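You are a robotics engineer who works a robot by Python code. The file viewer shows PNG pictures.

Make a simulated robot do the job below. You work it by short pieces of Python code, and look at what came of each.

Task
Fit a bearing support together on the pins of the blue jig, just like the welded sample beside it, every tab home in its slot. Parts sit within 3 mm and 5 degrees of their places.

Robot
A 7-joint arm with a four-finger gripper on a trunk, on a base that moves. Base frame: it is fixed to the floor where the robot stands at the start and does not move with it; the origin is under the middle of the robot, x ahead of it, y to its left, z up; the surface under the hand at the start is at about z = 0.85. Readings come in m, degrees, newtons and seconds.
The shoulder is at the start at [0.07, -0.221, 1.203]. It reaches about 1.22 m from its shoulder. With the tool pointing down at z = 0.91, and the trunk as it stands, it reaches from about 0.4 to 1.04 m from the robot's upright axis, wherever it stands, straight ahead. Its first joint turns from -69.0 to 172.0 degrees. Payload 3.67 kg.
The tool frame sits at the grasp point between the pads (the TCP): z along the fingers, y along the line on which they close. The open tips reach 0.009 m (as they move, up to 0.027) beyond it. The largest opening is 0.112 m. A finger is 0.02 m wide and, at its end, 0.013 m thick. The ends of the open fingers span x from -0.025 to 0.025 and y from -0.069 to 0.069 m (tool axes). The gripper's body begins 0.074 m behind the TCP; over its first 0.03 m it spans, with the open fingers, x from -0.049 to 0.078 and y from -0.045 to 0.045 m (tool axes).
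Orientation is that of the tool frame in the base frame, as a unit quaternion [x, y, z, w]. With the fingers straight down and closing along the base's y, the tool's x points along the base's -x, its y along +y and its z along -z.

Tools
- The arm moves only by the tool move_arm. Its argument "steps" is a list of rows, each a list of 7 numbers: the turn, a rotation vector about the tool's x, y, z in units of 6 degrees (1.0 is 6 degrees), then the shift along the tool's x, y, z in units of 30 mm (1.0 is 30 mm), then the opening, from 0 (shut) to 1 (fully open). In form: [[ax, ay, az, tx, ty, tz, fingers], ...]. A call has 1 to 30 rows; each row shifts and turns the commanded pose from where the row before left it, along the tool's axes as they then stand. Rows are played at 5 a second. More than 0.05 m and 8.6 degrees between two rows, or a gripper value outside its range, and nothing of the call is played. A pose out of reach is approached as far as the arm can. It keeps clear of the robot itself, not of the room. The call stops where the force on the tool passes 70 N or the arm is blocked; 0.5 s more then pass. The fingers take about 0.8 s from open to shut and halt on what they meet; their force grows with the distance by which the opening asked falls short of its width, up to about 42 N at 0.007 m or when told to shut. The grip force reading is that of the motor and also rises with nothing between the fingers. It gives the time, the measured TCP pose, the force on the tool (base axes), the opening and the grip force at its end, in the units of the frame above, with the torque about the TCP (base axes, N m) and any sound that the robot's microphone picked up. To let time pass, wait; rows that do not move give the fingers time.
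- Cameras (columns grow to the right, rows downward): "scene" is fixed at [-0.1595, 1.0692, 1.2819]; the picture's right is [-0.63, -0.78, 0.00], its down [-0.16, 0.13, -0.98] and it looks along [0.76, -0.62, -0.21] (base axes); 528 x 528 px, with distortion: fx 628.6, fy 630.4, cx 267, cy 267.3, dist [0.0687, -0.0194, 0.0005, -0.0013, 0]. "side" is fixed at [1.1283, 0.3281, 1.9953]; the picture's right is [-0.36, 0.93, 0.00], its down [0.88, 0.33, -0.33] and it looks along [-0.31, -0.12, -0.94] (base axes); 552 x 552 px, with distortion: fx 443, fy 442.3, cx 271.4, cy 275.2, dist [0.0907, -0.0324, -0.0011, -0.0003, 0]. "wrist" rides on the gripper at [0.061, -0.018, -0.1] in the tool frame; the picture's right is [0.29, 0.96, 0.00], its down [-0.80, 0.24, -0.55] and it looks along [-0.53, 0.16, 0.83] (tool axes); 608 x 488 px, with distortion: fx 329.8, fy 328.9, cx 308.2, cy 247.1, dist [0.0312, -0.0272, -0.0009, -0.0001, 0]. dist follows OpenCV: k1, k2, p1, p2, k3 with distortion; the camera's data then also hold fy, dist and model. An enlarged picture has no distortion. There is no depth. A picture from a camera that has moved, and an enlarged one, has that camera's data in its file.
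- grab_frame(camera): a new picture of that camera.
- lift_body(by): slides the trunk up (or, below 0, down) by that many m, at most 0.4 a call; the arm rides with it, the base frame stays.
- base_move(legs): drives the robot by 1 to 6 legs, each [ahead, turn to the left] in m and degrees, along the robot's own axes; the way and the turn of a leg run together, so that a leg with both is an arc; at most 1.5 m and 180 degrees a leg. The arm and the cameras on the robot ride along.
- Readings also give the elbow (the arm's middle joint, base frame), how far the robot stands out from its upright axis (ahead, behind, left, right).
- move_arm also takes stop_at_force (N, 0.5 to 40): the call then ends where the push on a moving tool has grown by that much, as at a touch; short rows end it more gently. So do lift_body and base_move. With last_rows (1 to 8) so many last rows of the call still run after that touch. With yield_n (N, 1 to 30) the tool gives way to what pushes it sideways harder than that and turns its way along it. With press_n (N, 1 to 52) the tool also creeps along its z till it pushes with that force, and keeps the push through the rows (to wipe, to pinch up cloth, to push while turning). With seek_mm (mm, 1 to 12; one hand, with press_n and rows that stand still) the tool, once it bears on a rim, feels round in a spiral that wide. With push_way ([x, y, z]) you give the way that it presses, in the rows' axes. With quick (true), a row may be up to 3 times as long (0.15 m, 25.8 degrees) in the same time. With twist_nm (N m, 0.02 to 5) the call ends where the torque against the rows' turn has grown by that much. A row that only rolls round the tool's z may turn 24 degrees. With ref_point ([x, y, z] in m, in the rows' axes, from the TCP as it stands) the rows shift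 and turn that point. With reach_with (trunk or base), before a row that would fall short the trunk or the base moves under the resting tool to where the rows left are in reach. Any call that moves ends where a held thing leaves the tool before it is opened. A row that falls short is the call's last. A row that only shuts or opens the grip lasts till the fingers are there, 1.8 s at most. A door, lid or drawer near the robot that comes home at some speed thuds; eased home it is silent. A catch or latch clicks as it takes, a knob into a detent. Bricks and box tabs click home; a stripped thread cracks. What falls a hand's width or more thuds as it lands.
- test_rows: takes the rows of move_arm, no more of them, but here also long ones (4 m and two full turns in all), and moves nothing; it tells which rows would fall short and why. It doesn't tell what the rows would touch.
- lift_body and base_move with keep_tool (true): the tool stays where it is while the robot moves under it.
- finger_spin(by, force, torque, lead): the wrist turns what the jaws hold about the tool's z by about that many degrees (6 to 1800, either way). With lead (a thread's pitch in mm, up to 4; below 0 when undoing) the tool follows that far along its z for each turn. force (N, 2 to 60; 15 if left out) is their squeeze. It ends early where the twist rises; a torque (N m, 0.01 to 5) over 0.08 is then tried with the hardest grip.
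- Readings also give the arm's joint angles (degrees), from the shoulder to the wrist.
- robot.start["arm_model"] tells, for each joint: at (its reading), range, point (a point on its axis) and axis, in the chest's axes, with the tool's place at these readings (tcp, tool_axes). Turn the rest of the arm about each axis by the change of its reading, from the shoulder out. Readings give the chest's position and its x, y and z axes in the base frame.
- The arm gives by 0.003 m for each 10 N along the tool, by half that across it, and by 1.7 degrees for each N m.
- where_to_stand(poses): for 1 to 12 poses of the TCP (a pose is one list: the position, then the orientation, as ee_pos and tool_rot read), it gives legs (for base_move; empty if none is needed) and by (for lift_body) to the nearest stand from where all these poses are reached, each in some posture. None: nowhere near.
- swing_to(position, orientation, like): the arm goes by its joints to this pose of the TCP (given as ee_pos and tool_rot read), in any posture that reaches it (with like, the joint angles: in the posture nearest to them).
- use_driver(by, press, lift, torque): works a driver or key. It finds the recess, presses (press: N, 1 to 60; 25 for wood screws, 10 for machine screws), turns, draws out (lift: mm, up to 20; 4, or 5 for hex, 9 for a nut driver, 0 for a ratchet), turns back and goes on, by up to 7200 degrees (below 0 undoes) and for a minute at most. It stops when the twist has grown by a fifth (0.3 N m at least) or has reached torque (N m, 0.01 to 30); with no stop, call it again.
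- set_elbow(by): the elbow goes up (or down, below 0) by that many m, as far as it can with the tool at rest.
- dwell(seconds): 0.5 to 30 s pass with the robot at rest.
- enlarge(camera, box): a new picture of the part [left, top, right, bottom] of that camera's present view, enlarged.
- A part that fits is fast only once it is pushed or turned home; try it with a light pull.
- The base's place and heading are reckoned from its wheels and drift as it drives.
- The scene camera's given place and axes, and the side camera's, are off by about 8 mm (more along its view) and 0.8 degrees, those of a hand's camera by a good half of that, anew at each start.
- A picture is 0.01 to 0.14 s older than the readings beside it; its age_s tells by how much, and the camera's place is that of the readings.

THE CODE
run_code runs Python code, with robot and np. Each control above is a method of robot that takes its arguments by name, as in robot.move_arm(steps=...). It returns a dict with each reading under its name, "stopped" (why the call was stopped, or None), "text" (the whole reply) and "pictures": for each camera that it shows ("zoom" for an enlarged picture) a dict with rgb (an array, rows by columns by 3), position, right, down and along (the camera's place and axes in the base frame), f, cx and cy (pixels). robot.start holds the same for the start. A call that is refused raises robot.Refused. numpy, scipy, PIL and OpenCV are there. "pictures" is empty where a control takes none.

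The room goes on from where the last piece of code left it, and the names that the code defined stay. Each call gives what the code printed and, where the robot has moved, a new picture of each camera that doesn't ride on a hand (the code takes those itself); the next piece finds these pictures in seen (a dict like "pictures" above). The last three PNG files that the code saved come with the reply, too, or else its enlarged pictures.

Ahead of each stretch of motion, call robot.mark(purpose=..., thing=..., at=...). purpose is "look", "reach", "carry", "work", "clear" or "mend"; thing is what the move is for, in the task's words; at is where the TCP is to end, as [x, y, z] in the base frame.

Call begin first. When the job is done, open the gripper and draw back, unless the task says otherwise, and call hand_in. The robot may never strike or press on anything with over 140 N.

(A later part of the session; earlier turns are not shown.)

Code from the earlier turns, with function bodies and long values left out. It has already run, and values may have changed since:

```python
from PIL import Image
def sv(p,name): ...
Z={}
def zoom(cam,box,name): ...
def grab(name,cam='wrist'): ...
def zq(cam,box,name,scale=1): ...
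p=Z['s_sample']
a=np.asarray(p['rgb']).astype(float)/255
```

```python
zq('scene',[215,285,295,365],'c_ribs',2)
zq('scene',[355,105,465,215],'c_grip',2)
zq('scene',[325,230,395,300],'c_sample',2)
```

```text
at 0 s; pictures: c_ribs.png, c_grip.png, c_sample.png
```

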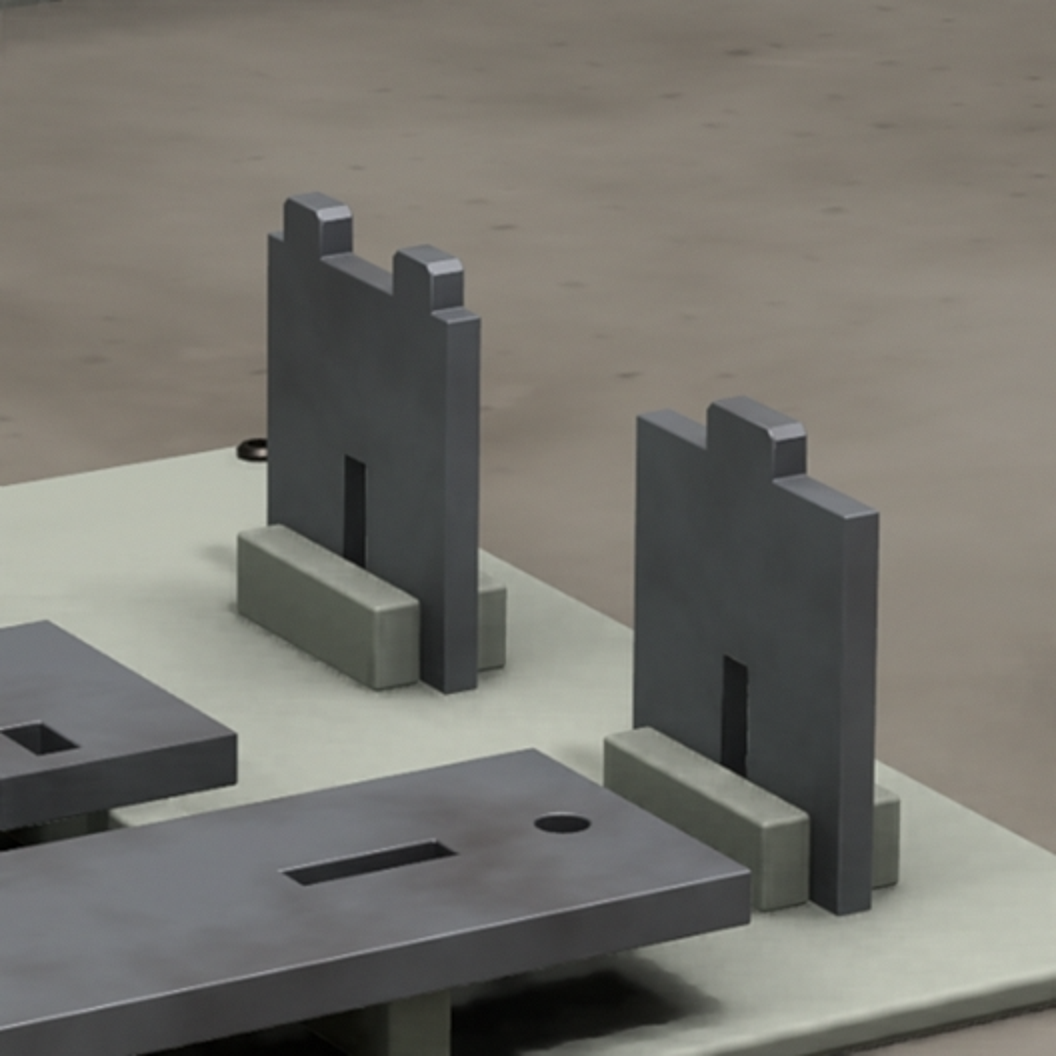

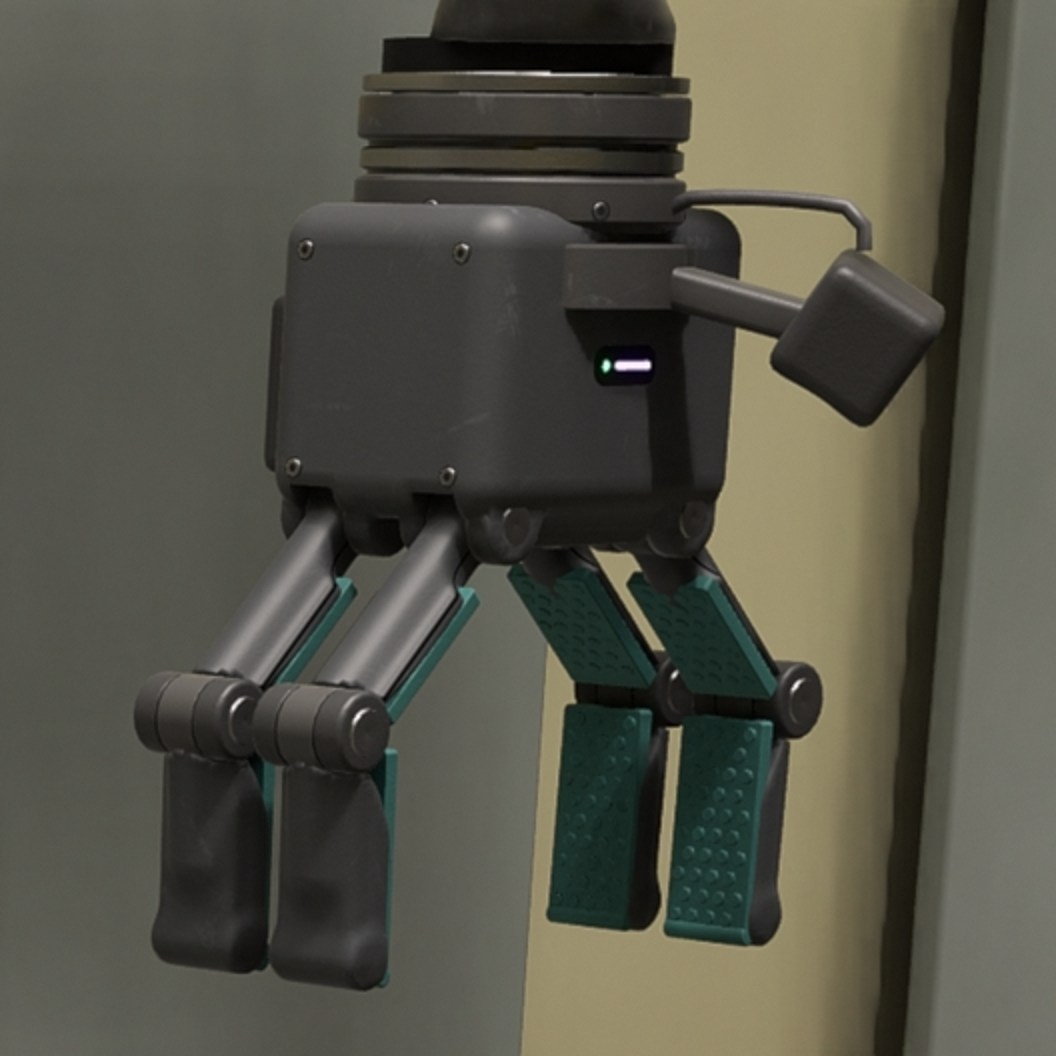

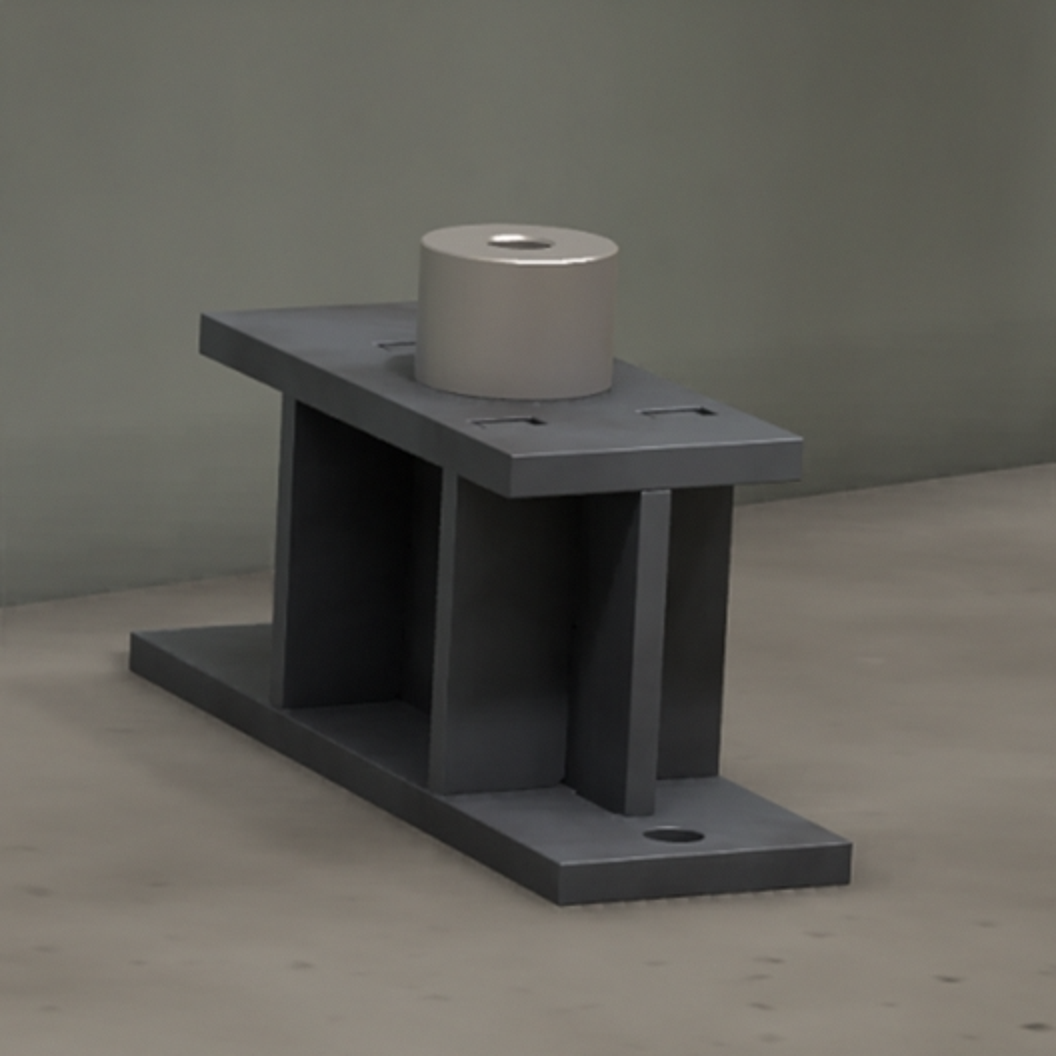

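```python
from scipy.spatial.transform import Rotation as Rot
from scipy.optimize import least_squares
import cv2
np.set_printoptions(precision=4,suppress=True,linewidth=160)
CAL={'side':np.zeros(6),'scene':np.zeros(6),'wrist':np.zeros(6)}
def camof(name): return {'s':'side','c':'scene','w':'wrist'}[name[0]]
def camRT(name,cal=None):
    cal=cal or CAL
    p=Z[name]; c=cal[camof(name)]
    if '_R' not in p:
        R=np.array([p['right'],p['down'],p['along']],float).T
        u,s,vt=np.linalg.svd(R); p['_R']=u@vt
    R=p['_R']
    return R@Rot.from_rotvec(c[:3]).as_matrix(), np.asarray(p['position'])+R@c[3:]
def proj(name,X,cal=None):
    p=Z[name]; R,t=camRT(name,cal)
    Y=(np.atleast_2d(X)-t)@R
    x=Y[:,0]/Y[:,2]; y=Y[:,1]/Y[:,2]
    if 'dist' in p:
        k1,k2,p1,p2,k3=p['dist']; r2=x*x+y*y; d=1+k1*r2+k2*r2**2+k3*r2**3
        x,y=x*d+2*p1*x*y+p2*(r2+2*x*x), y*d+p1*(r2+2*y*y)+2*p2*x*y
    return np.stack([p['f']*x+p['cx'],p.get('fy',p['f'])*y+p['cy']],1)
def ray(name,uv,s=1,cal=None):
    p=Z[name]; R,t=camRT(name,cal); uv=(np.array(uv,float)+.5)/s-.5
    if 'dist' in p:
        K=np.array([[p['f'],0,p['cx']],[0,p['fy'],p['cy']],[0,0,1]])
        x,y=cv2.undistortPoints(uv.reshape(1,1,2),K,np.array(p['dist'])).ravel()
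    else: x=(uv[0]-p['cx'])/p['f']; y=(uv[1]-p['cy'])/p['f']
    d=R@np.array([x,y,1]); return t,d/np.linalg.norm(d)
def onz(name,uv,z,s=1):
    t,d=ray(name,uv,s); return t+d*(z-t[2])/d[2]
def tri(obs):
    A=np.zeros((3,3));b=np.zeros(3)
    for n,uv,s in obs:
        t,d=ray(n,uv,s); M=np.eye(3)-np.outer(d,d); A+=M;b+=M@t
    return np.linalg.solve(A,b)
OBS={}
def add(name,s,**pts):
    for k,uv in pts.items(): OBS.setdefault(k,[]).append((name,uv,s))
add('w0_jig',2,J1=(183,111),J2=(1122,555),J3=(914,871),J4=(75,539),K1=(238,296),K2=(996,633),K3=(905,782),K4=(183,485),Ps=(282,450),Pl=(889,708))
add('s_jig2',2,J1=(258,183),J2=(1026,554),J3=(849,871),J4=(67,481),K1=(272,282),K2=(906,592),K3=(825,732),K4=(187,415),Ps=(286,354),Pl=(797,604))
add('c_jig',2,J1=(969,471),J2=(288,617),J3=(53,506),J4=(712,379),K1=(842,422),K2=(290,533),K3=(182,485),Ps=(734,357),Pl=(298,438),T1=(45,714))
add('s_ribs',2,T1=(676,47),Ra1=(803,117),Ra2=(832,131),Ra3=(684,415),Ra4=(654,400),Rb1=(505,684),Rb2=(536,699),Rb3=(379,1000),Rb4=(348,984))
add('c_ribs',2,T4=(255,448),Ra1=(879,513),Ra2=(845,518),Ra3=(637,415),Ra4=(670,410),Rb1=(481,317),Rb2=(447,322),Rb3=(267,234))
add('s_plates',2,B1=(248,56),B2=(1082,461),B3=(971,707),B4=(128,292),Hs=(245,201),Hl=(968,553),U1=(222,482),U2=(831,786),U3=(713,1043),U4=(99,733),UH=(427,738))
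add('c_plates',2,B1=(1012,451),B2=(225,615),B3=(108,522),B4=(873,371),Hs=(891,419),Hl=(224,555),U1=(683,362),U2=(138,467),U3=(33,385),U4=(561,290),UH=(393,367),T2=(160,721))
add('s_tray',1,T2=(517.5,196.5),T4=(29,336.5))
add('w0',1,T1=(468,185),T4=(366,319))
add('s_web',2,W1=(175,231),W2=(1008,663),W3=(992,697),W4=(159,264))
add('c_web',2,W1=(961,195),W2=(119,322),W3=(104,313),W4=(944,188))
add('s_sample',2,S1=(583,148),S2=(763,322),S3=(263,787),S5=(794,165),S6=(966,328),S7=(314,945))
add('c_sample',2,S1=(803,438),S2=(512,456),S3=(201,314),S5=(852,842),S6=(560,863),S7=(131,633))
LEVEL=[['J1','J2','J3','J4'],['K1','K2','K3','K4'],['T1','T2','T4'],['B1','B2','B3','B4','Hs','Hl','U1','U2','U3','U4','UH'],['S1','S2','S3'],['S5','S6','S7'],['Ra1','Ra2','Ra3','Ra4','Rb1','Rb2','Rb3']]
def bundle():
    global PT
    keys=[k for k in OBS if len({o[0] if o[0][0]=='w' else o[0][0] for o in OBS[k]})>1]
    X0=np.array([tri(OBS[k]) for k in keys]); ix={k:i for i,k in enumerate(keys)}
    byim={}
    for k in keys:
        for n,uv,s in OBS[k]: byim.setdefault(n,[]).append((ix[k],(np.array(uv)+.5)/s-.5))
    def f(x,show=False):
        cal={'side':x[:6],'scene':x[6:12],'wrist':x[12:18]}; X=x[18:].reshape(-1,3); r=[]
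        for n,l in byim.items():
            e=proj(n,X[[i for i,_ in l]],cal)-np.array([u for _,u in l]); r+=list(e.ravel()/0.5)
            if show: print(n,np.abs(e).max().round(2),end='; ')
        for c,sc in (('side',1),('scene',1),('wrist',.55)):
            r+=list(cal[c][:3]/(np.radians(.5)*sc))+list(cal[c][3:]/(np.array([.005,.005,.008])*sc))
        for g in LEVEL:
            z=X[[ix[k] for k in g if k in ix],2]; r+=list((z-z.mean())/0.0002)
        return np.array(r)
    s=least_squares(f,np.r_[CAL['side'],CAL['scene'],CAL['wrist'],X0.ravel()],x_scale=1e-3)
    f(s.x,True); print()
    CAL.update({'side':s.x[:6],'scene':s.x[6:12],'wrist':s.x[12:18]})
    PT={k:s.x[18:].reshape(-1,3)[i] for k,i in ix.items()}
    for c in CAL: print(c,np.degrees(CAL[c][:3]),CAL[c][3:]*1000)
bundle()
for k in PT: print(k,PT[k])
d=lambda a,b: round(1000*np.linalg.norm(PT[a]-PT[b]),1)
print(d('Ps','Pl'),d('Hs','Hl'),d('B1','B2'),d('B2','B3'),d('U1','U2'),d('U2','U3'),d('W1','W2'),d('W2','W3'),d('Ra2','Ra3'),d('S6','S7'),d('S2','S3'))
```

```text
w0_jig 0.41; s_jig2 0.79; c_jig 0.99; s_ribs 0.41; w0 0.45; c_ribs 0.43; s_tray 0.65; s_plates 0.26; c_plates 0.36; s_web 0.21; c_web 0.3; s_sample 0.27; c_sample 0.34; 
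side [0.172  0.1981 0.3051] [  6.7271  -2.0122 -11.8327]
scene [-0.714   0.6982 -0.6905] [2.6221 0.3515 7.4752]
wrist [-0.231   0.2593  0.2579] [-0.8818 -0.3189  3.2389]
J1 [ 0.6317 -0.0372  0.8631]
J2 [0.6632 0.2084 0.8631]
J3 [0.7677 0.1948 0.863 ]
J4 [ 0.7365 -0.0507  0.863 ]
K1 [ 0.6635 -0.018   0.8736]
K2 [0.6892 0.1822 0.8736]
K3 [0.736  0.1763 0.8738]
K4 [ 0.7102 -0.0241  0.8738]
Ps [ 0.6895 -0.0005  0.8902]
Pl [0.7099 0.1583 0.8905]
T1 [0.6732 0.2848 0.8509]
Ra1 [0.7008 0.3113 0.9101]
Ra2 [0.7017 0.3168 0.9102]
Ra3 [0.7577 0.3095 0.9103]
Ra4 [0.7569 0.304  0.9102]
Rb1 [0.8114 0.2969 0.9103]
Rb2 [0.8122 0.3027 0.9103]
Rb3 [0.8682 0.2955 0.9103]
T4 [0.9288 0.2525 0.8509]
B1 [0.679  0.353  0.8716]
B2 [0.7031 0.5376 0.8717]
B3 [0.7605 0.5302 0.8718]
B4 [0.7367 0.3456 0.8718]
Hs [0.7096 0.3621 0.8718]
Hl [0.73   0.5211 0.8718]
U1 [0.7682 0.3759 0.8717]
U2 [0.7855 0.5083 0.8716]
U3 [0.8432 0.5007 0.8718]
U4 [0.8262 0.3688 0.8717]
UH [0.8044 0.4304 0.8718]
T2 [0.7075 0.5504 0.8509]
W1 [0.9108 0.3527 0.9183]
W2 [0.9278 0.4852 0.918 ]
W3 [0.9332 0.4845 0.9179]
W4 [0.9161 0.3521 0.9181]
S1 [ 0.9482 -0.2536  0.9208]
S2 [ 0.9694 -0.1991  0.9207]
S3 [ 1.0941 -0.2479  0.9206]
S5 [ 0.9237 -0.2441  0.8516]
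S6 [ 0.9448 -0.1896  0.8517]
S7 [ 1.1185 -0.2573  0.8514]
160.1 160.3 186.2 57.8 133.5 58.1 133.6 5.5 56.5 186.4 133.8
at 0 s; pictures: none, as the robot has not moved
```

```python
def frame2(a,b,c):
    u=(b-a)*[1,1,0];u/=np.linalg.norm(u); v=np.cross([0,0,1],u); return np.array([u,v,[0,0,1]]).T,c
def loc(F,X): return ((X-F[1])@F[0]*1000).round(1)
def onplane(name,uv,p0,n,s=1):
    t,d=ray(name,uv,s); return t+d*((p0-t)@n)/(d@n)
FB=frame2(PT['B1']+PT['B4'],PT['B2']+PT['B3'],(PT['B1']+PT['B2']+PT['B3']+PT['B4'])/4)
print('base',FB[1],np.degrees(np.arctan2(FB[0][1,0],FB[0][0,0])),loc(FB,PT['Hs']),loc(FB,PT['Hl']))
for uv in [(336,228),(449,281),(436,311),(321,257),(819,463),(899,501),(886,530),(805,492),(225,201),(266,201),(939,553),(997,553)]: print(loc(FB,onz('s_plates',uv,FB[1][2],2)),end='')
FU=frame2(PT['U2']+PT['U3'],PT['U1']+PT['U4'],(PT['U1']+PT['U2']+PT['U3']+PT['U4'])/4)
print('\ntop',FU[1],np.degrees(np.arctan2(FU[0][1,0],FU[0][0,0])),loc(FU,PT['UH']))
for uv in [(313,554),(347,570),(319,629),(285,612),(240,702),(274,718),(246,777),(212,760),(598,771),(634,788),(593,875),(558,857),(362,738),(492,738)]: print(loc(FU,onz('s_plates',uv,FU[1][2],2)),end='')
FW=frame2(PT['W2']+PT['W3'],PT['W1']+PT['W4'],(PT['W1']+PT['W2']+PT['W3']+PT['W4'])/4)
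print('\nweb',FW[1],np.degrees(np.arctan2(FW[0][1,0],FW[0][0,0])))
for uv in [(353,492),(398,485),(785,422),(827,416),(348,300),(338,291),(393,291),(403,280),(132,724),(965,580),(168,760)]: print(loc(FW,onplane('c_web',uv,PT['W1'],FW[0][:,1],2)),end='')
FS=frame2(PT['S7'],PT['S6'],(PT['S5']+PT['S7'])/2)
print('\nsample',[loc(FS,PT[k]) for k in ('S1','S2','S3')])
for uv in [(811,287),(860,287),(255,812),(292,812)]: print(loc(FS,onz('s_sample',uv,FS[1][2],2)),end='')
for uv in [(523,269),(630,372),(319,557)]: print(loc(FS,onz('s_sample',uv,PT['S1'][2],2)),end='')
for uv in [(625,815),(654,814),(443,795),(428,788),(283,709),(272,703),(719,776)]: print(loc(FS,onz('c_sample',uv,FS[1][2],2)),end='')
print('bush on sample',loc(FS,tri([('s_sample',(402,395),2),('c_sample',(520,241),2)])))
FRa=frame2(PT['Ra1']+PT['Ra2'],PT['Ra3']+PT['Ra4'],(PT['Ra1']+PT['Ra2']+PT['Ra3']+PT['Ra4'])/4)
print('\nribA',FRa[1],np.degrees(np.arctan2(FRa[0][1,0],FRa[0][0,0])))
for uv in [(724,655),(748,667),(838,914),(706,449),(774,481),(713,402),(769,428)]: print(loc(FRa,onplane('c_ribs',uv,PT['Ra2'],FRa[0][:,1],2)),end='')
FRb=frame2(PT['Rb2'],PT['Rb3'],(PT['Rb1']+PT['Rb3'])/2)
print('\nribB',FRb[1],np.degrees(np.arctan2(FRb[0][1,0],FRb[0][0,0])))
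for uv in [(345,455),(366,463),(444,693),(284,240),(320,257),(393,295),(431,313),(289,197)]: print(loc(FRb,onplane('c_ribs',uv,PT['Rb2'],FRb[0][:,1],2)),end='')
b=tri([('s_jig',(148.5,66),1),('c_bush',(274,211),1)]);print('\nbush',b,onz('s_jig',(120,66),b[2]),onz('s_jig',(177,66),b[2]))
print('jig',np.degrees(np.arctan2(*(PT['Pl']-PT['Ps'])[[1,0]])))
print('thick',loc(FB,onplane('c_plates',(226,650),PT['B1'],FB[0][:,1],2)),loc(FB,onplane('c_ribs',(750,922),PT['B1'],FB[0][:,1],2)),loc(FU,onplane('c_ribs',(237,783),PT['U1'],FU[0][:,1],2)))
for uv,k in [((279,480),'Pl'),((317,480),'Pl'),((721,390),'Ps'),((746,390),'Ps')]: print(onplane('c_jig',uv,PT[k],ray('c_jig',uv,2)[1]*[1,1,0],2)-PT[k])
```

```text
base [0.7198 0.4416 0.8717] 82.5911744196076 [-80.2  -0.1   0.1] [80.1  0.2  0.1]
[-61.2   3.4   0. ][-36.    3.8   0. ][-35.7  -3.3   0. ][-61.3  -3.8   0. ][46.2  3.6  0. ][63.6  3.8  0. ][63.7 -3.   0. ][46.1 -3.4 -0. ][-83.8  -2.    0. ][-76.4   2.    0. ][75.  -2.5  0. ][85.3  3.   0. ]
top [0.8058 0.4384 0.8717] -97.40359468905827 [ 8.2 -0.3  0.1]
[ 44.2 -24.1  -0. ][ 36.7 -24.3  -0. ][ 36.6 -10.5  -0. ][ 44.1 -10.5  -0. ][44.2 10.4 -0. ][36.8 10.2 -0. ][36.7 23.7 -0. ][44.1 23.7 -0. ][-24.6 -10.1  -0. ][-32.4 -10.3  -0. ][-32.3   9.5  -0. ][-24.7   9.5  -0. ][19.6  5.7 -0. ][-3.3 -6.4 -0. ]
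web [0.922  0.4186 0.9181] -97.33559732075256
[-31.8  -2.7 -31. ][-24.8  -2.7 -31. ][ 37.2  -2.7 -30.9][ 44.2  -2.7 -31.1][-31.8  -2.7  -1.9][-33.3  -2.7  -0.3][-24.8  -2.7  -1.5][-23.2  -2.7  -0.1][-66.6  -2.7 -60.5][ 66.9  -2.7 -60.6][-61.3  -2.7 -66.9]
sample [array([66.9, 29.1, 69.2]), array([ 66.9, -29.3,  69.2]), array([-67. , -29.1,  69.1])]
[76.5  4.2  0. ][83.9 -4.   0. ][-83.1   3.1   0. ][-77.8  -2.9   0. ][40.7 17.5 69.2][ 41.  -17.   69.2][-28.3   0.3  69.2][64.1 -1.5  0. ][64.8  4.   0. ][ 41.9 -27.3   0. ][ 36.4 -27.7   0. ][-26.8 -27.4   0. ][-31.7 -27.4   0. ][42.3 29.1  0. ]bush on sample [ 8.4  0.  96.2]

ribA [0.7293 0.3104 0.9102] -7.388897109851449
[  3.4   2.8 -30.1][ -3.2   2.8 -30. ][-28.3   2.8 -60.1][9.2 2.8 0. ][-9.3  2.8  0.3][7.5 2.8 7.7][-7.7  2.8  7.9]
ribB [0.8398 0.2962 0.9103] -7.339388814118082
[  3.2   2.9 -30.1][ -3.4   2.9 -29.6][-28.    2.9 -60.3][23.   2.9  0.3][11.5  2.9  0.4][-11.4   2.9   0.1][-23.1   2.9   0.2][21.5  2.9  7.8]
bush [ 0.5459 -0.0637  0.8769] [ 0.5525 -0.0804  0.8769] [ 0.5398 -0.0466  0.8769]
jig 82.66871847910382
thick [93.  29.1 -7.5] [-93.4  29.1  -7.7] [ 67.  -29.2  -7.8]
[ 0.0036  0.0034 -0.0123]
[-0.0039 -0.0037 -0.0118]
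[ 0.0024  0.0019 -0.0103]
[-0.0032 -0.0025 -0.0098]
at 0 s; pictures: none, as the robot has not moved
```

```python
def Rpsi(psi):
    a=np.radians(psi); x=np.array([np.cos(a),np.sin(a),0]); z=np.array([0,0,-1.]); return np.array([x,np.cross(z,x),z]).T
def Q(psi): return list(Rot.from_matrix(Rpsi(psi)).as_quat())
poses=[[.72,.4416,.885]+Q(262.6),[.922,.4186,.915]+Q(262.6),[.922,.4186,1.03]+Q(262.6),[.70,.079,.89]+Q(262.6),[.70,.079,.94]+Q(82.6),[.84,.296,.91]+Q(172.6),[.546,-.064,.87]+Q(130),[.70,.079,1.05]+Q(82.6)]
print(robot.where_to_stand(poses=poses)['text'])
AM=robot.start['arm_model']
def fk(q):
    R=np.eye(3);t=np.zeros(3);pts=[]
    for a,p,q0,qi in zip(AM['axis'],AM['point'],AM['at'],q):
        a=np.array(a)/np.linalg.norm(a);p=np.array(p);pts.append(R@p+t)
        Ri=Rot.from_rotvec(a*np.radians(qi-q0)).as_matrix(); t=t+R@(p-Ri@p); R=R@Ri
    return R@np.array(AM['tcp'])+t,R@np.array(AM['tool_axes']).T,pts
lo,hi=np.array(AM['range']).T
def ik(P,psi,stand,q0):
    Rb=Rot.from_euler('z',stand[2],degrees=True).as_matrix(); Pc=Rb.T@(np.array(P)-[stand[0],stand[1],1.2034]); Rc=Rb.T@Rpsi(psi)
    def f(q):
        p,R,_=fk(q); return np.r_[(p-Pc)*1000,Rot.from_matrix(R@Rc.T).as_rotvec()*300,(q-q0)*0.01]
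    s=least_squares(f,np.clip(q0,lo+1,hi-1),bounds=(lo,hi)); return s.x,np.linalg.norm(s.fun[:6])
for st in [(0,0,0),(0.12,0,0),(0,0,30),(0.1,0.02,20),(0.1,0.027,30)]:
    print(st)
    for P,psi in [([.72,.4416,.885],262.6),([.922,.4186,.915],262.6),([.7,.079,.89],262.6),([.7,.079,.94],82.6),([.546,-.064,.87],130)]:
        q,e=ik(P,psi,st,np.array(AM['at'])); print('  ',q.round(0),round(e,1))
```

```text
legs: [[0.0, 63.4], [0.3354, 0.0], [0.0, -63.4]]
by: 0.1
(0, 0, 0)
   [ 94. -23.  68.  51. -72. -74. -12.] 0.0
   [ 85. -23.  90.  27. -94. -80. -32.] 64.3
   [125.  -3.  32.  99. -42. -37. -25.] 0.0
   [139. -23.  14. 100.  12. -35. 113.] 0.0
   [139. -14.  13. 127.  12. -10.  57.] 0.0
(0.12, 0, 0)
   [105. -23.  61.  72. -63. -63.   2.] 0.0
   [ 85. -23.  90.  37. -94. -87. -22.] 3.4
   [132.  -7.  32. 115. -46. -27. -13.] 0.0
   [147. -23.  22. 116.  13. -25. 116.] 0.0
   [141. -15.  19. 141.  15.   2.  58.] 0.0
(0, 0, 30)
   [118.  -2.  26.  79. -31. -46. -15.] 0.0
   [106.   1.  24.  46. -26. -64. -35.] 0.0
   [136.  21.   8. 117. -49. -27. -16.] 0.0
   [140.  -8. -13. 118.  32. -27.  93.] 0.0
   [140.  11. -12. 141.  11.   2.  53.] 0.0
(0.1, 0.02, 20)
   [122. -14.  32.  87. -31. -41.  -9.] 0.0
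   [113.  -8.  29.  61. -28. -57. -28.] 0.0
   [137.   8.  14. 125. -51. -20.  -9.] 0.0
   [145. -16.  -0. 126.  37. -23.  91.] 0.0
   [138.   0.  -2. 144. -20.   3.  89.] 33.3
(0.1, 0.027, 30)
   [125.  -4.  27.  95. -33. -37.  -6.] 0.0
   [117.   4.  25.  72. -31. -52. -24.] 0.0
   [140.  13.   3. 131. -53. -15.  -7.] 0.0
   [145.  -8.  -9. 131.  38. -19.  87.] 0.0
   [137.  11. -12. 144. -29.   1.  92.] 62.5
at 0 s; pictures: scene, side
```

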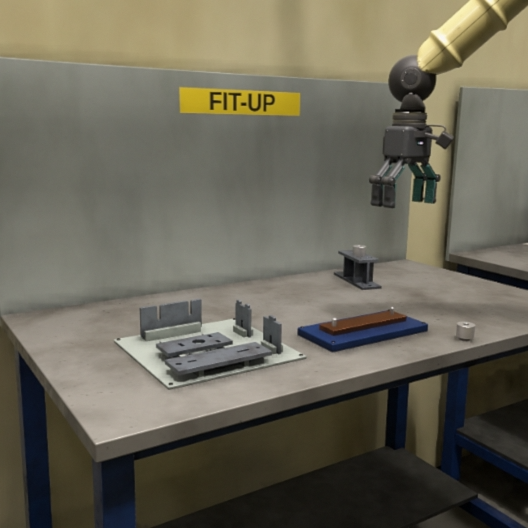

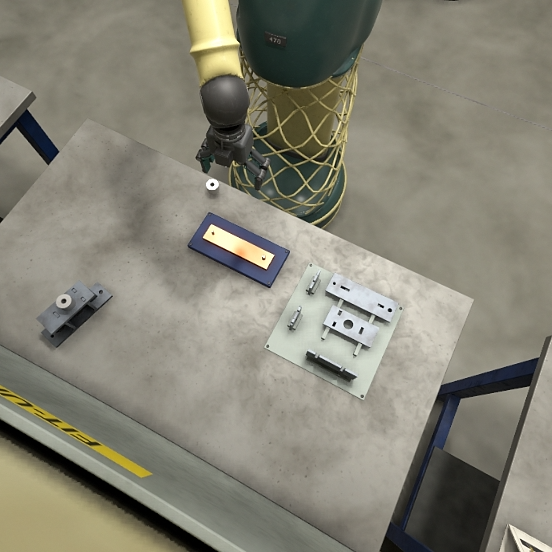

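```python
ST=dict(robot.start)
def upd(r,show=True):
    for k,v in r.items():
        if k!='pictures': ST[k]=v
    if show: st(r)
    return r
def curR(): return Rot.from_quat(ST['tool_rot']).as_matrix()
def curP(): return np.array(ST['ee_pos'],float)
def psiof(R): return np.degrees(np.arctan2(R[1,0],R[0,0]))%360
def st(r=None):
    R=curR()
    print('t',ST['time'],'pos',curP(),'psi %.2f'%psiof(R),'ztilt',np.degrees(R[:2,2]).round(2),'F',ST['contact_force'],'T',ST['wrist_torque'],'gap',ST['finger_gap'],'grip',ST['grasp_force'],'stop',ST['stopped'])
    print('   q',ST['joint angles'])
    if r is not None:
        known=('time','ee_pos','tool_rot','contact_force','wrist_torque','finger_gap','grasp_force','joint angles','elbow','trunk travel','robot x','stands out','chest')
        for l in r['text'].split('\n'):
            if not l.startswith(known): print('   >',l)
robot.mark(purpose='reach',thing='base plate',at=[0.53,0.351,1.138])
r=upd(robot.base_move(legs=[[0,28]])); print(r['robot x, y, heading'],r['chest position'],r['chest axes'])
grab('w1')
```

```text
t 1.9 pos [0.5306 0.3509 1.1378] psi 207.91 ztilt [0. 0.] F [-0.1, 0.5, -0.4] T [0.0, 0.0, 0.01] gap 0.112 grip 0.1 stop None
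   q [155.1, -6.4, 28.2, 107.8, -8.6, -47.6, 34.1]
[0.0009, -0.0022, 27.8] [0.0, -0.0014, 1.2034] [[0.8832, 0.469, -0.0001], [-0.469, 0.8832, 0.0007], [0.0004, -0.0005, 1.0]]
at 2 s; pictures: scene, side, w1.png
```

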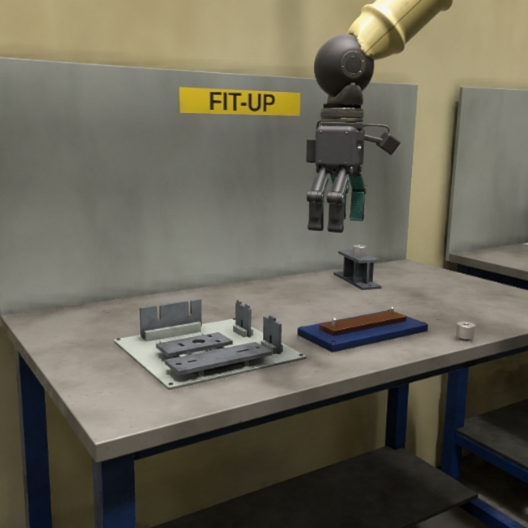

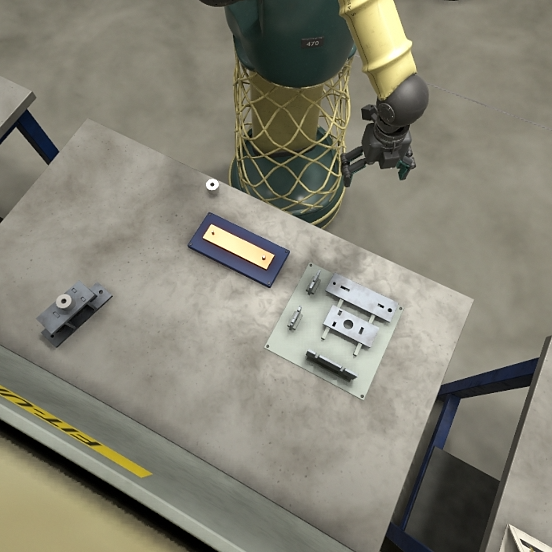

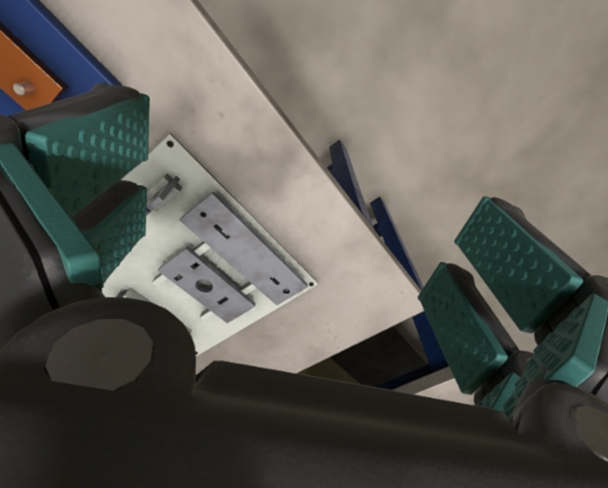

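```python
zq('wrist',[100,130,350,330],'w1_tray',2)
src=r'''
from scipy.ndimage import map_coordinates, gaussian_filter
D=dict(bL=93.1,bW=29.0,bT=7.8,hx=80.1,rs=4.2,rl=5.85,s1a=-61.2,s1b=-35.9,s2a=46.1,s2b=63.6,sw=3.55,
 uL=66.8,ua=-28.4,ub=40.6,uw=3.75,ual=9.85,ub0=10.4,ub1=24.0,uh=8.2,ur=13.0,
 wT=2.8,wH=60.3,ws=3.5,wd=30.8,tabH=7.8,rW=28.3,ra=9.2,rb0=11.4,rb1=23.1,rsw=3.3,rsd=30.0,
 kL=101.0,kW=23.6,pH=16.7,ps=3.6,pl=5.2,bR=18.1,br=6.2,bH=27.0,bs=12.4,bsH=6.5)
def rect(a,b,c,d): return [(a,c),(b,c),(b,d),(a,d)]
def circ(x,y,r,n=40): return [(x+r*np.cos(t),y+r*np.sin(t)) for t in np.arange(n)*2*np.pi/n]
MH=np.eye(3); MV=np.array([[1,0,0],[0,0,-1],[0,1,0.]])
def geom(kind,D):
    g=type('o',(),D); c=1.6
    # solids: (M, z0, z1, loops); the origin is in the middle of the top face / shoulder
    if kind=='base': return [(MH,-g.bT,0,[rect(-g.bL,g.bL,-g.bW,g.bW),circ(-g.hx,0,g.rs),circ(g.hx,0,g.rl),rect(g.s1a,g.s1b,-g.sw,g.sw),rect(g.s2a,g.s2b,-g.sw,g.sw)])]
    if kind=='top': return [(MH,-g.bT,0,[rect(-g.uL,g.uL,-g.bW,g.bW),circ(g.uh,0,g.ur),rect(g.ua-g.uw,g.ua+g.uw,-g.ual,g.ual),rect(g.ub-g.uw,g.ub+g.uw,g.ub0,g.ub1),rect(g.ub-g.uw,g.ub+g.uw,-g.ub1,-g.ub0)])]
    if kind=='web':
        L=[(-g.uL,0)]
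        for u in (g.ua,g.ub): L+=[(u-g.ws-c,0),(u-g.ws,-c),(u-g.ws,-g.wd),(u+g.ws,-g.wd),(u+g.ws,-c),(u+g.ws+c,0)]
        L+=[(g.uL,0),(g.uL,-g.wH)]; b=-g.wH-g.tabH
        for a1,a0 in ((g.s2b-.7,g.s2a+.7),(g.s1b-.7,g.s1a+.7)): L+=[(a1,-g.wH),(a1,b+c),(a1-c,b),(a0+c,b),(a0,b+c),(a0,-g.wH)]
        return [(MV,-g.wT,g.wT,[L+[(-g.uL,-g.wH)]])]
    if kind in('ribA','ribB'):
        L=[(-g.rW,0)]
        for a0,a1 in ([(-g.ra,g.ra)] if kind=='ribA' else [(-g.rb1,-g.rb0),(g.rb0,g.rb1)]): L+=[(a0,0),(a0,g.tabH-c),(a0+c,g.tabH),(a1-c,g.tabH),(a1,g.tabH-c),(a1,0)]
        L+=[(g.rW,0),(g.rW,-g.wH),(g.rsw+c,-g.wH),(g.rsw,c-g.wH),(g.rsw,-g.rsd),(-g.rsw,-g.rsd),(-g.rsw,c-g.wH),(-g.rsw-c,-g.wH),(-g.rW,-g.wH)]
        return [(MV,-g.wT,g.wT,[L])]
    if kind=='jig': return [(MH,-12,0,[rect(-g.kL,g.kL,-g.kW,g.kW)]),(MH,0,g.pH-2.5,[circ(-g.hx,0,g.ps)]),(MH,0,g.pH-2.5,[circ(g.hx,0,g.pl)])]
    if kind=='bush': return [(MH,-g.bH,0,[circ(0,0,g.bR,80),circ(0,0,g.br)]),(MH,-g.bH-g.bsH,-g.bH,[circ(0,0,g.bs)])]
def edges(kind,D):
    E=[]
    for si,(M,z0,z1,loops) in enumerate(geom(kind,D)):
        if kind=='jig' and si>0: continue
        for L in loops:
            L=np.array(L,float);n=len(L);N=np.roll(L,-1,0)
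            for z in ((z1,) if kind=='jig' else (z0,z1)): E.append(np.stack([np.c_[L,np.full(n,z)]@M.T,np.c_[N,np.full(n,z)]@M.T],1))
            if n<36: E.append(np.stack([np.c_[L,np.full(n,z0)]@M.T,np.c_[L,np.full(n,z1)]@M.T],1))
    return np.concatenate(E)/1000
def poseRT(p): return Rot.from_euler('ZYX',[p[3],p[5],p[4]],degrees=True).as_matrix(),np.array(p[:3])
def RTpose(R,t):
    e=Rot.from_matrix(R).as_euler('ZYX',degrees=True); return np.r_[t,e[0],e[2],e[1]]
def inpoly(P,loops):
    ins=np.zeros(len(P),bool)
    for L in loops:
        L=np.array(L,float)
        for a,b in zip(L,np.roll(L,-1,0)):
            if a[1]!=b[1]: ins^=((a[1]>P[:,1])!=(b[1]>P[:,1]))&(P[:,0]<(b[0]-a[0])*(P[:,1]-a[1])/(b[1]-a[1])+a[0])
    return ins
def blocked(X,C,solids):
    out=np.zeros(len(X),bool); d=C-X; d/=np.linalg.norm(d,axis=1)[:,None]
    for R,t,(M,z0,z1,loops) in solids:
        A=R@M; P=(X-t)@A*1000; V=d@A+1e-9; L=np.array(loops[0],float)
        lo_=np.r_[L.min(0),z0]+.02; hi_=np.r_[L.max(0),z1]-.02
        ta=(lo_-P)/V; tb=(hi_-P)/V; t0=np.maximum(np.minimum(ta,tb).max(1),0.5); t1=np.maximum(ta,tb).min(1)
        i=np.where((t1>t0)&~out)[0]
        if len(i):
            s=np.linspace(0,1,16)**1.5; T=t0[i,None]+(t1-t0)[i,None]*s
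            out[i]|=inpoly((P[i,None,:2]+V[i,None,:2]*T[...,None]).reshape(-1,2),loops).reshape(len(i),-1).any(1)
    return out
def box(R,t,a,b,c,d,e,f): return (R,t,(MH,e,f,[rect(a,b,c,d)]))
def tipz(gap): return 0.027-(0.0534-np.sqrt(0.0534**2-(gap/2-0.016)**2))
def gripsolids(R,t,gap):
    g=gap*500; z=tipz(gap)*1000; S=[box(R,t,-42,42,-47,47,-300,-58),box(R,t,40,85,-42,5,-140,-103)]
    for sx in(-1,1):
        for sy in(-1,1):
            S.append(box(R,t,*sorted([sx*4,sx*26.5]),*sorted([sy*(g-.3),sy*(g+16)]),z-42,z+1))
            S.append(box(R,t,*sorted([sx*1,sx*30]),*sorted([sy*(g-.3),sy*(g+20)]),z-58,z-38))
            S.append(box(R,t,*sorted([sx*3,sx*27]),*sorted([sy*min(g,22),sy*max(g+16,36)]),-70,z-56))
    return S
POSE={}; KIND={}; SEES={}; EXTRA=[]
def solids_for(name):
    S=list(EXTRA)
    for o in SEES[name]:
        R,t=poseRT(POSE[o]); S+=[(R,t,s) for s in geom(KIND[o],D)]
    if 'hand' in Z[name]:
        G=gripsolids(*Z[name]['hand']); S+=G if name[0]!='w' else [box(*Z[name]['hand'][:2],-40,33,-47,47,-300,-62)]+G[2:]
    return S
def samples(name,o,step=5,minsep=2.5):
    R,t=poseRT(POSE[o]); E=edges(KIND[o],D)@R.T+t; Rc,C=camRT(name)
    a=proj(name,E[:,0]);b=proj(name,E[:,1]); ln=np.linalg.norm(b-a,axis=1); I=[];S=[]
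    front=(((E-C)@Rc[:,2])>0.02).all(1)
    for i,l in enumerate(ln):
        if not front[i] or l<.5: continue
        n=int(min(200,max(1,(l-4)//step))); I+=[i]*n; S+=list(.5+((np.arange(n)+.5)/n-.5)*max(0,l-5)/l)
    I=np.array(I,int);S=np.array(S); X=E[I,0]*(1-S[:,None])+E[I,1]*S[:,None]; uv=proj(name,X); h,w=Z[name]['rgb'].shape[:2]
    k=(uv[:,0]>6)&(uv[:,0]<w-7)&(uv[:,1]>6)&(uv[:,1]<h-7); I,S,X,uv=I[k],S[k],X[k],uv[k]
    if len(I):
        k=~blocked(X,C,solids_for(name)); I,S,X,uv=I[k],S[k],X[k],uv[k]
    tg=(b-a)[I]/ln[I,None]; return I,S,uv,np.c_[-tg[:,1],tg[:,0]]
def match(name,o,rad):
    I,S,uv,n=samples(name,o); p=Z[name]
    if not len(I): return None
    if '_g' not in p: p['_g']=gaussian_filter(np.asarray(p['rgb'],float),(0.6,0.6,0))
    tg=np.c_[n[:,1],-n[:,0]]
    # room to the next parallel edge
    dl=uv[None]-uv[:,None]; dn=(dl*n[:,None]).sum(2); dt=np.abs((dl*tg[:,None]).sum(2))
    m=(dt<3.1)&(np.abs(n@n.T)>.9)&(np.abs(I[None]-I[:,None])>2); sep=np.where(m,np.abs(dn),99).min(1)
    s=np.arange(-rad-1,rad+1.01,.25); prof=0
    for w in(-1.5,0,1.5):
        P=uv[:,None]+n[:,None]*s[None,:,None]+tg[:,None]*w
        prof=prof+np.stack([map_coordinates(p['_g'][...,c],[P[...,1],P[...,0]],order=1,mode='nearest') for c in range(3)],-1)/3
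    g=np.linalg.norm(prof[:,4:]-prof[:,:-4],axis=2)/1.73; s=s[2:-2]; g=gaussian_filter(g,(0,1.2))
    ok=np.abs(s)[None]<=np.minimum(rad,sep/2+.25)[:,None]; j=np.where(ok,g,-1).argmax(1).clip(1,len(s)-2); r=np.arange(len(I))
    a,b,c=g[r,j-1],g[r,j],g[r,j+1]; k=(b>=a)&(b>=c)&(b>3.0)&(sep>3)
    off=s[j]+.25*.5*(a-c)/np.minimum(a-2*b+c,-1e-9)
    return (name,o,I[k],S[k],(uv+n*off[:,None])[k],n[k]) if k.any() else None
DW={}
def fit(names,free,dims=(),cams=(),rads=(6,3,2),objs=None,jit=False,verbose=True):
    """free: {obj: indices of its pose}"""
    for rad in rads:
        Ms=[m for n in names for o in SEES[n] if (objs is None or o in objs) for m in [match(n,o,rad)] if m]
        stops=sorted({n.split('_')[0] for n in names if n[0]=='w'}) if jit else []
        def unpack(x):
            i=0;P=dict(POSE);d=dict(D);cal=dict(CAL);dw=dict(DW)
            for o,ix in free.items():
                P[o]=POSE[o].copy()
                for j in ix: P[o][j]+=x[i]*(1e-3 if j<3 else 1); i+=1
            for k in dims: d[k]=D[k]+x[i]; i+=1
            for c in cams: cal[c]=CAL[c]+x[i:i+6]*1e-3; i+=6
            for k in stops: dw[k]=DW.get(k,np.zeros(6))+x[i:i+6]*1e-3; i+=6
            return P,d,cal,dw
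        def f(x,split=False):
            P,d,cal,dw=unpack(x); Ek={k:edges(k,d) for k in {KIND[m[1]] for m in Ms}}; r=[]
            for n,o,I,S,uv,nn in Ms:
                R,t=poseRT(P[o]);E=Ek[KIND[o]]; X=(E[I,0]*(1-S[:,None])+E[I,1]*S[:,None])@R.T+t
                e=((proj(n,X,dict(cal,_dw=dw))-uv)*nn).sum(1)
                r.append(e if split else np.sign(e)*np.sqrt(np.log1p((e/(rad/4))**2))*rad/4/1.5)
            if split: return r
            for c in cams:
                sc=.55 if c=='wrist' else 1; r+=[cal[c][:3]/(np.radians(.5)*sc),cal[c][3:]/(np.array([.005,.005,.008])*sc)]
            for k in stops: r.append(dw[k]/np.array([.0007]*3+[.0003]*3)*(0.1 if k=='w0' else 1))
            return np.concatenate(r+[x*0.02])
        nx=sum(len(v) for v in free.values())+len(dims)+6*len(cams)+6*len(stops)
        s=least_squares(f,np.zeros(nx),method='lm',max_nfev=12*(nx+1),diff_step=None); rs=f(s.x,True)
        P,d,cal,dw=unpack(s.x); POSE.update(P);D.update(d);CAL.update(cal);DW.update(dw)
    if verbose:
        print('; '.join('%s/%s n%d %.2f'%(m[0],m[1],len(e),np.median(np.abs(e))*1.48) for m,e in zip(Ms,rs)))
        for o in free: print(o,POSE[o])
        if dims: print({k:round(float(D[k]),2) for k in dims})
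        for c in cams: print(c,np.degrees(CAL[c][:3]),CAL[c][3:]*1000)
        for k in stops: print(k,np.degrees(DW[k][:3]).round(3),(DW[k][3:]*1000).round(2))
def camRT(name,cal=None):
    cal=cal or CAL
    p=Z[name]; c=cal[camof(name)]
    if name[0]=='w': c=c+cal.get('_dw',DW).get(name.split('_')[0],0)
    if '_R' not in p:
        R=np.array([p['right'],p['down'],p['along']],float).T
        u,s,vt=np.linalg.svd(R); p['_R']=u@vt
    R=p['_R']
    return R@Rot.from_rotvec(c[:3]).as_matrix(), np.asarray(p['position'])+R@c[3:]
def overlay(name,s=2,objs=None,gam=1):
    im=cv2.resize(((np.asarray(Z[name]['rgb'])/255.)**gam*255).astype(np.uint8),None,fx=s,fy=s,interpolation=cv2.INTER_CUBIC)
    for o,col in zip(objs or SEES[name],[(255,0,0),(0,255,0),(255,255,0),(0,255,255),(255,0,255),(255,128,0),(0,0,255)]*2):
        for u in samples(name,o)[2]: cv2.circle(im,tuple(int(v) for v in ((u+.5)*s-.5)*16),18,col,-1,cv2.LINE_AA,4)
    Image.fromarray(im).save(name+'_o.png')
'''
open('efit.py','w').write(src); exec(src)
def fp(F): return np.r_[F[1],np.degrees(np.arctan2(F[0][1,0],F[0][0,0])),0,0]
for o,k,F in [('base0','base',FB),('top0','top',FU),('web0','web',FW),('ribA0','ribA',FRa),('ribB0','ribB',FRb)]: POSE[o]=fp(F);KIND[o]=k
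POSE['jig']=np.r_[(PT['K1']+PT['K2']+PT['K3']+PT['K4'])/4,82.67,0,0];KIND['jig']='jig'
def setextra():
    EXTRA[:]=[box(*poseRT(POSE['web0']),-62,62,-12.5,12.5,-69,-47),box(*poseRT(POSE['ribA0']),-22,22,-12,12,-62,-45),box(*poseRT(POSE['ribB0']),-22,22,-12,12,-62,-45)]
setextra()
TRAY=['base0','top0','web0','ribA0','ribB0']
for n in ['s_plates','c_plates','s_web','c_web','s_ribs','c_ribs']: SEES[n]=TRAY
for n in ['s_jig2','c_jig','w0_jig']: SEES[n]=['jig']
SEES['w1_tray']=['base0','top0']
overlay('c_plates');overlay('w1_tray')
```

```text
at 2 s; pictures: w1_tray.png, c_plates_o.png, w1_tray_o.png
```

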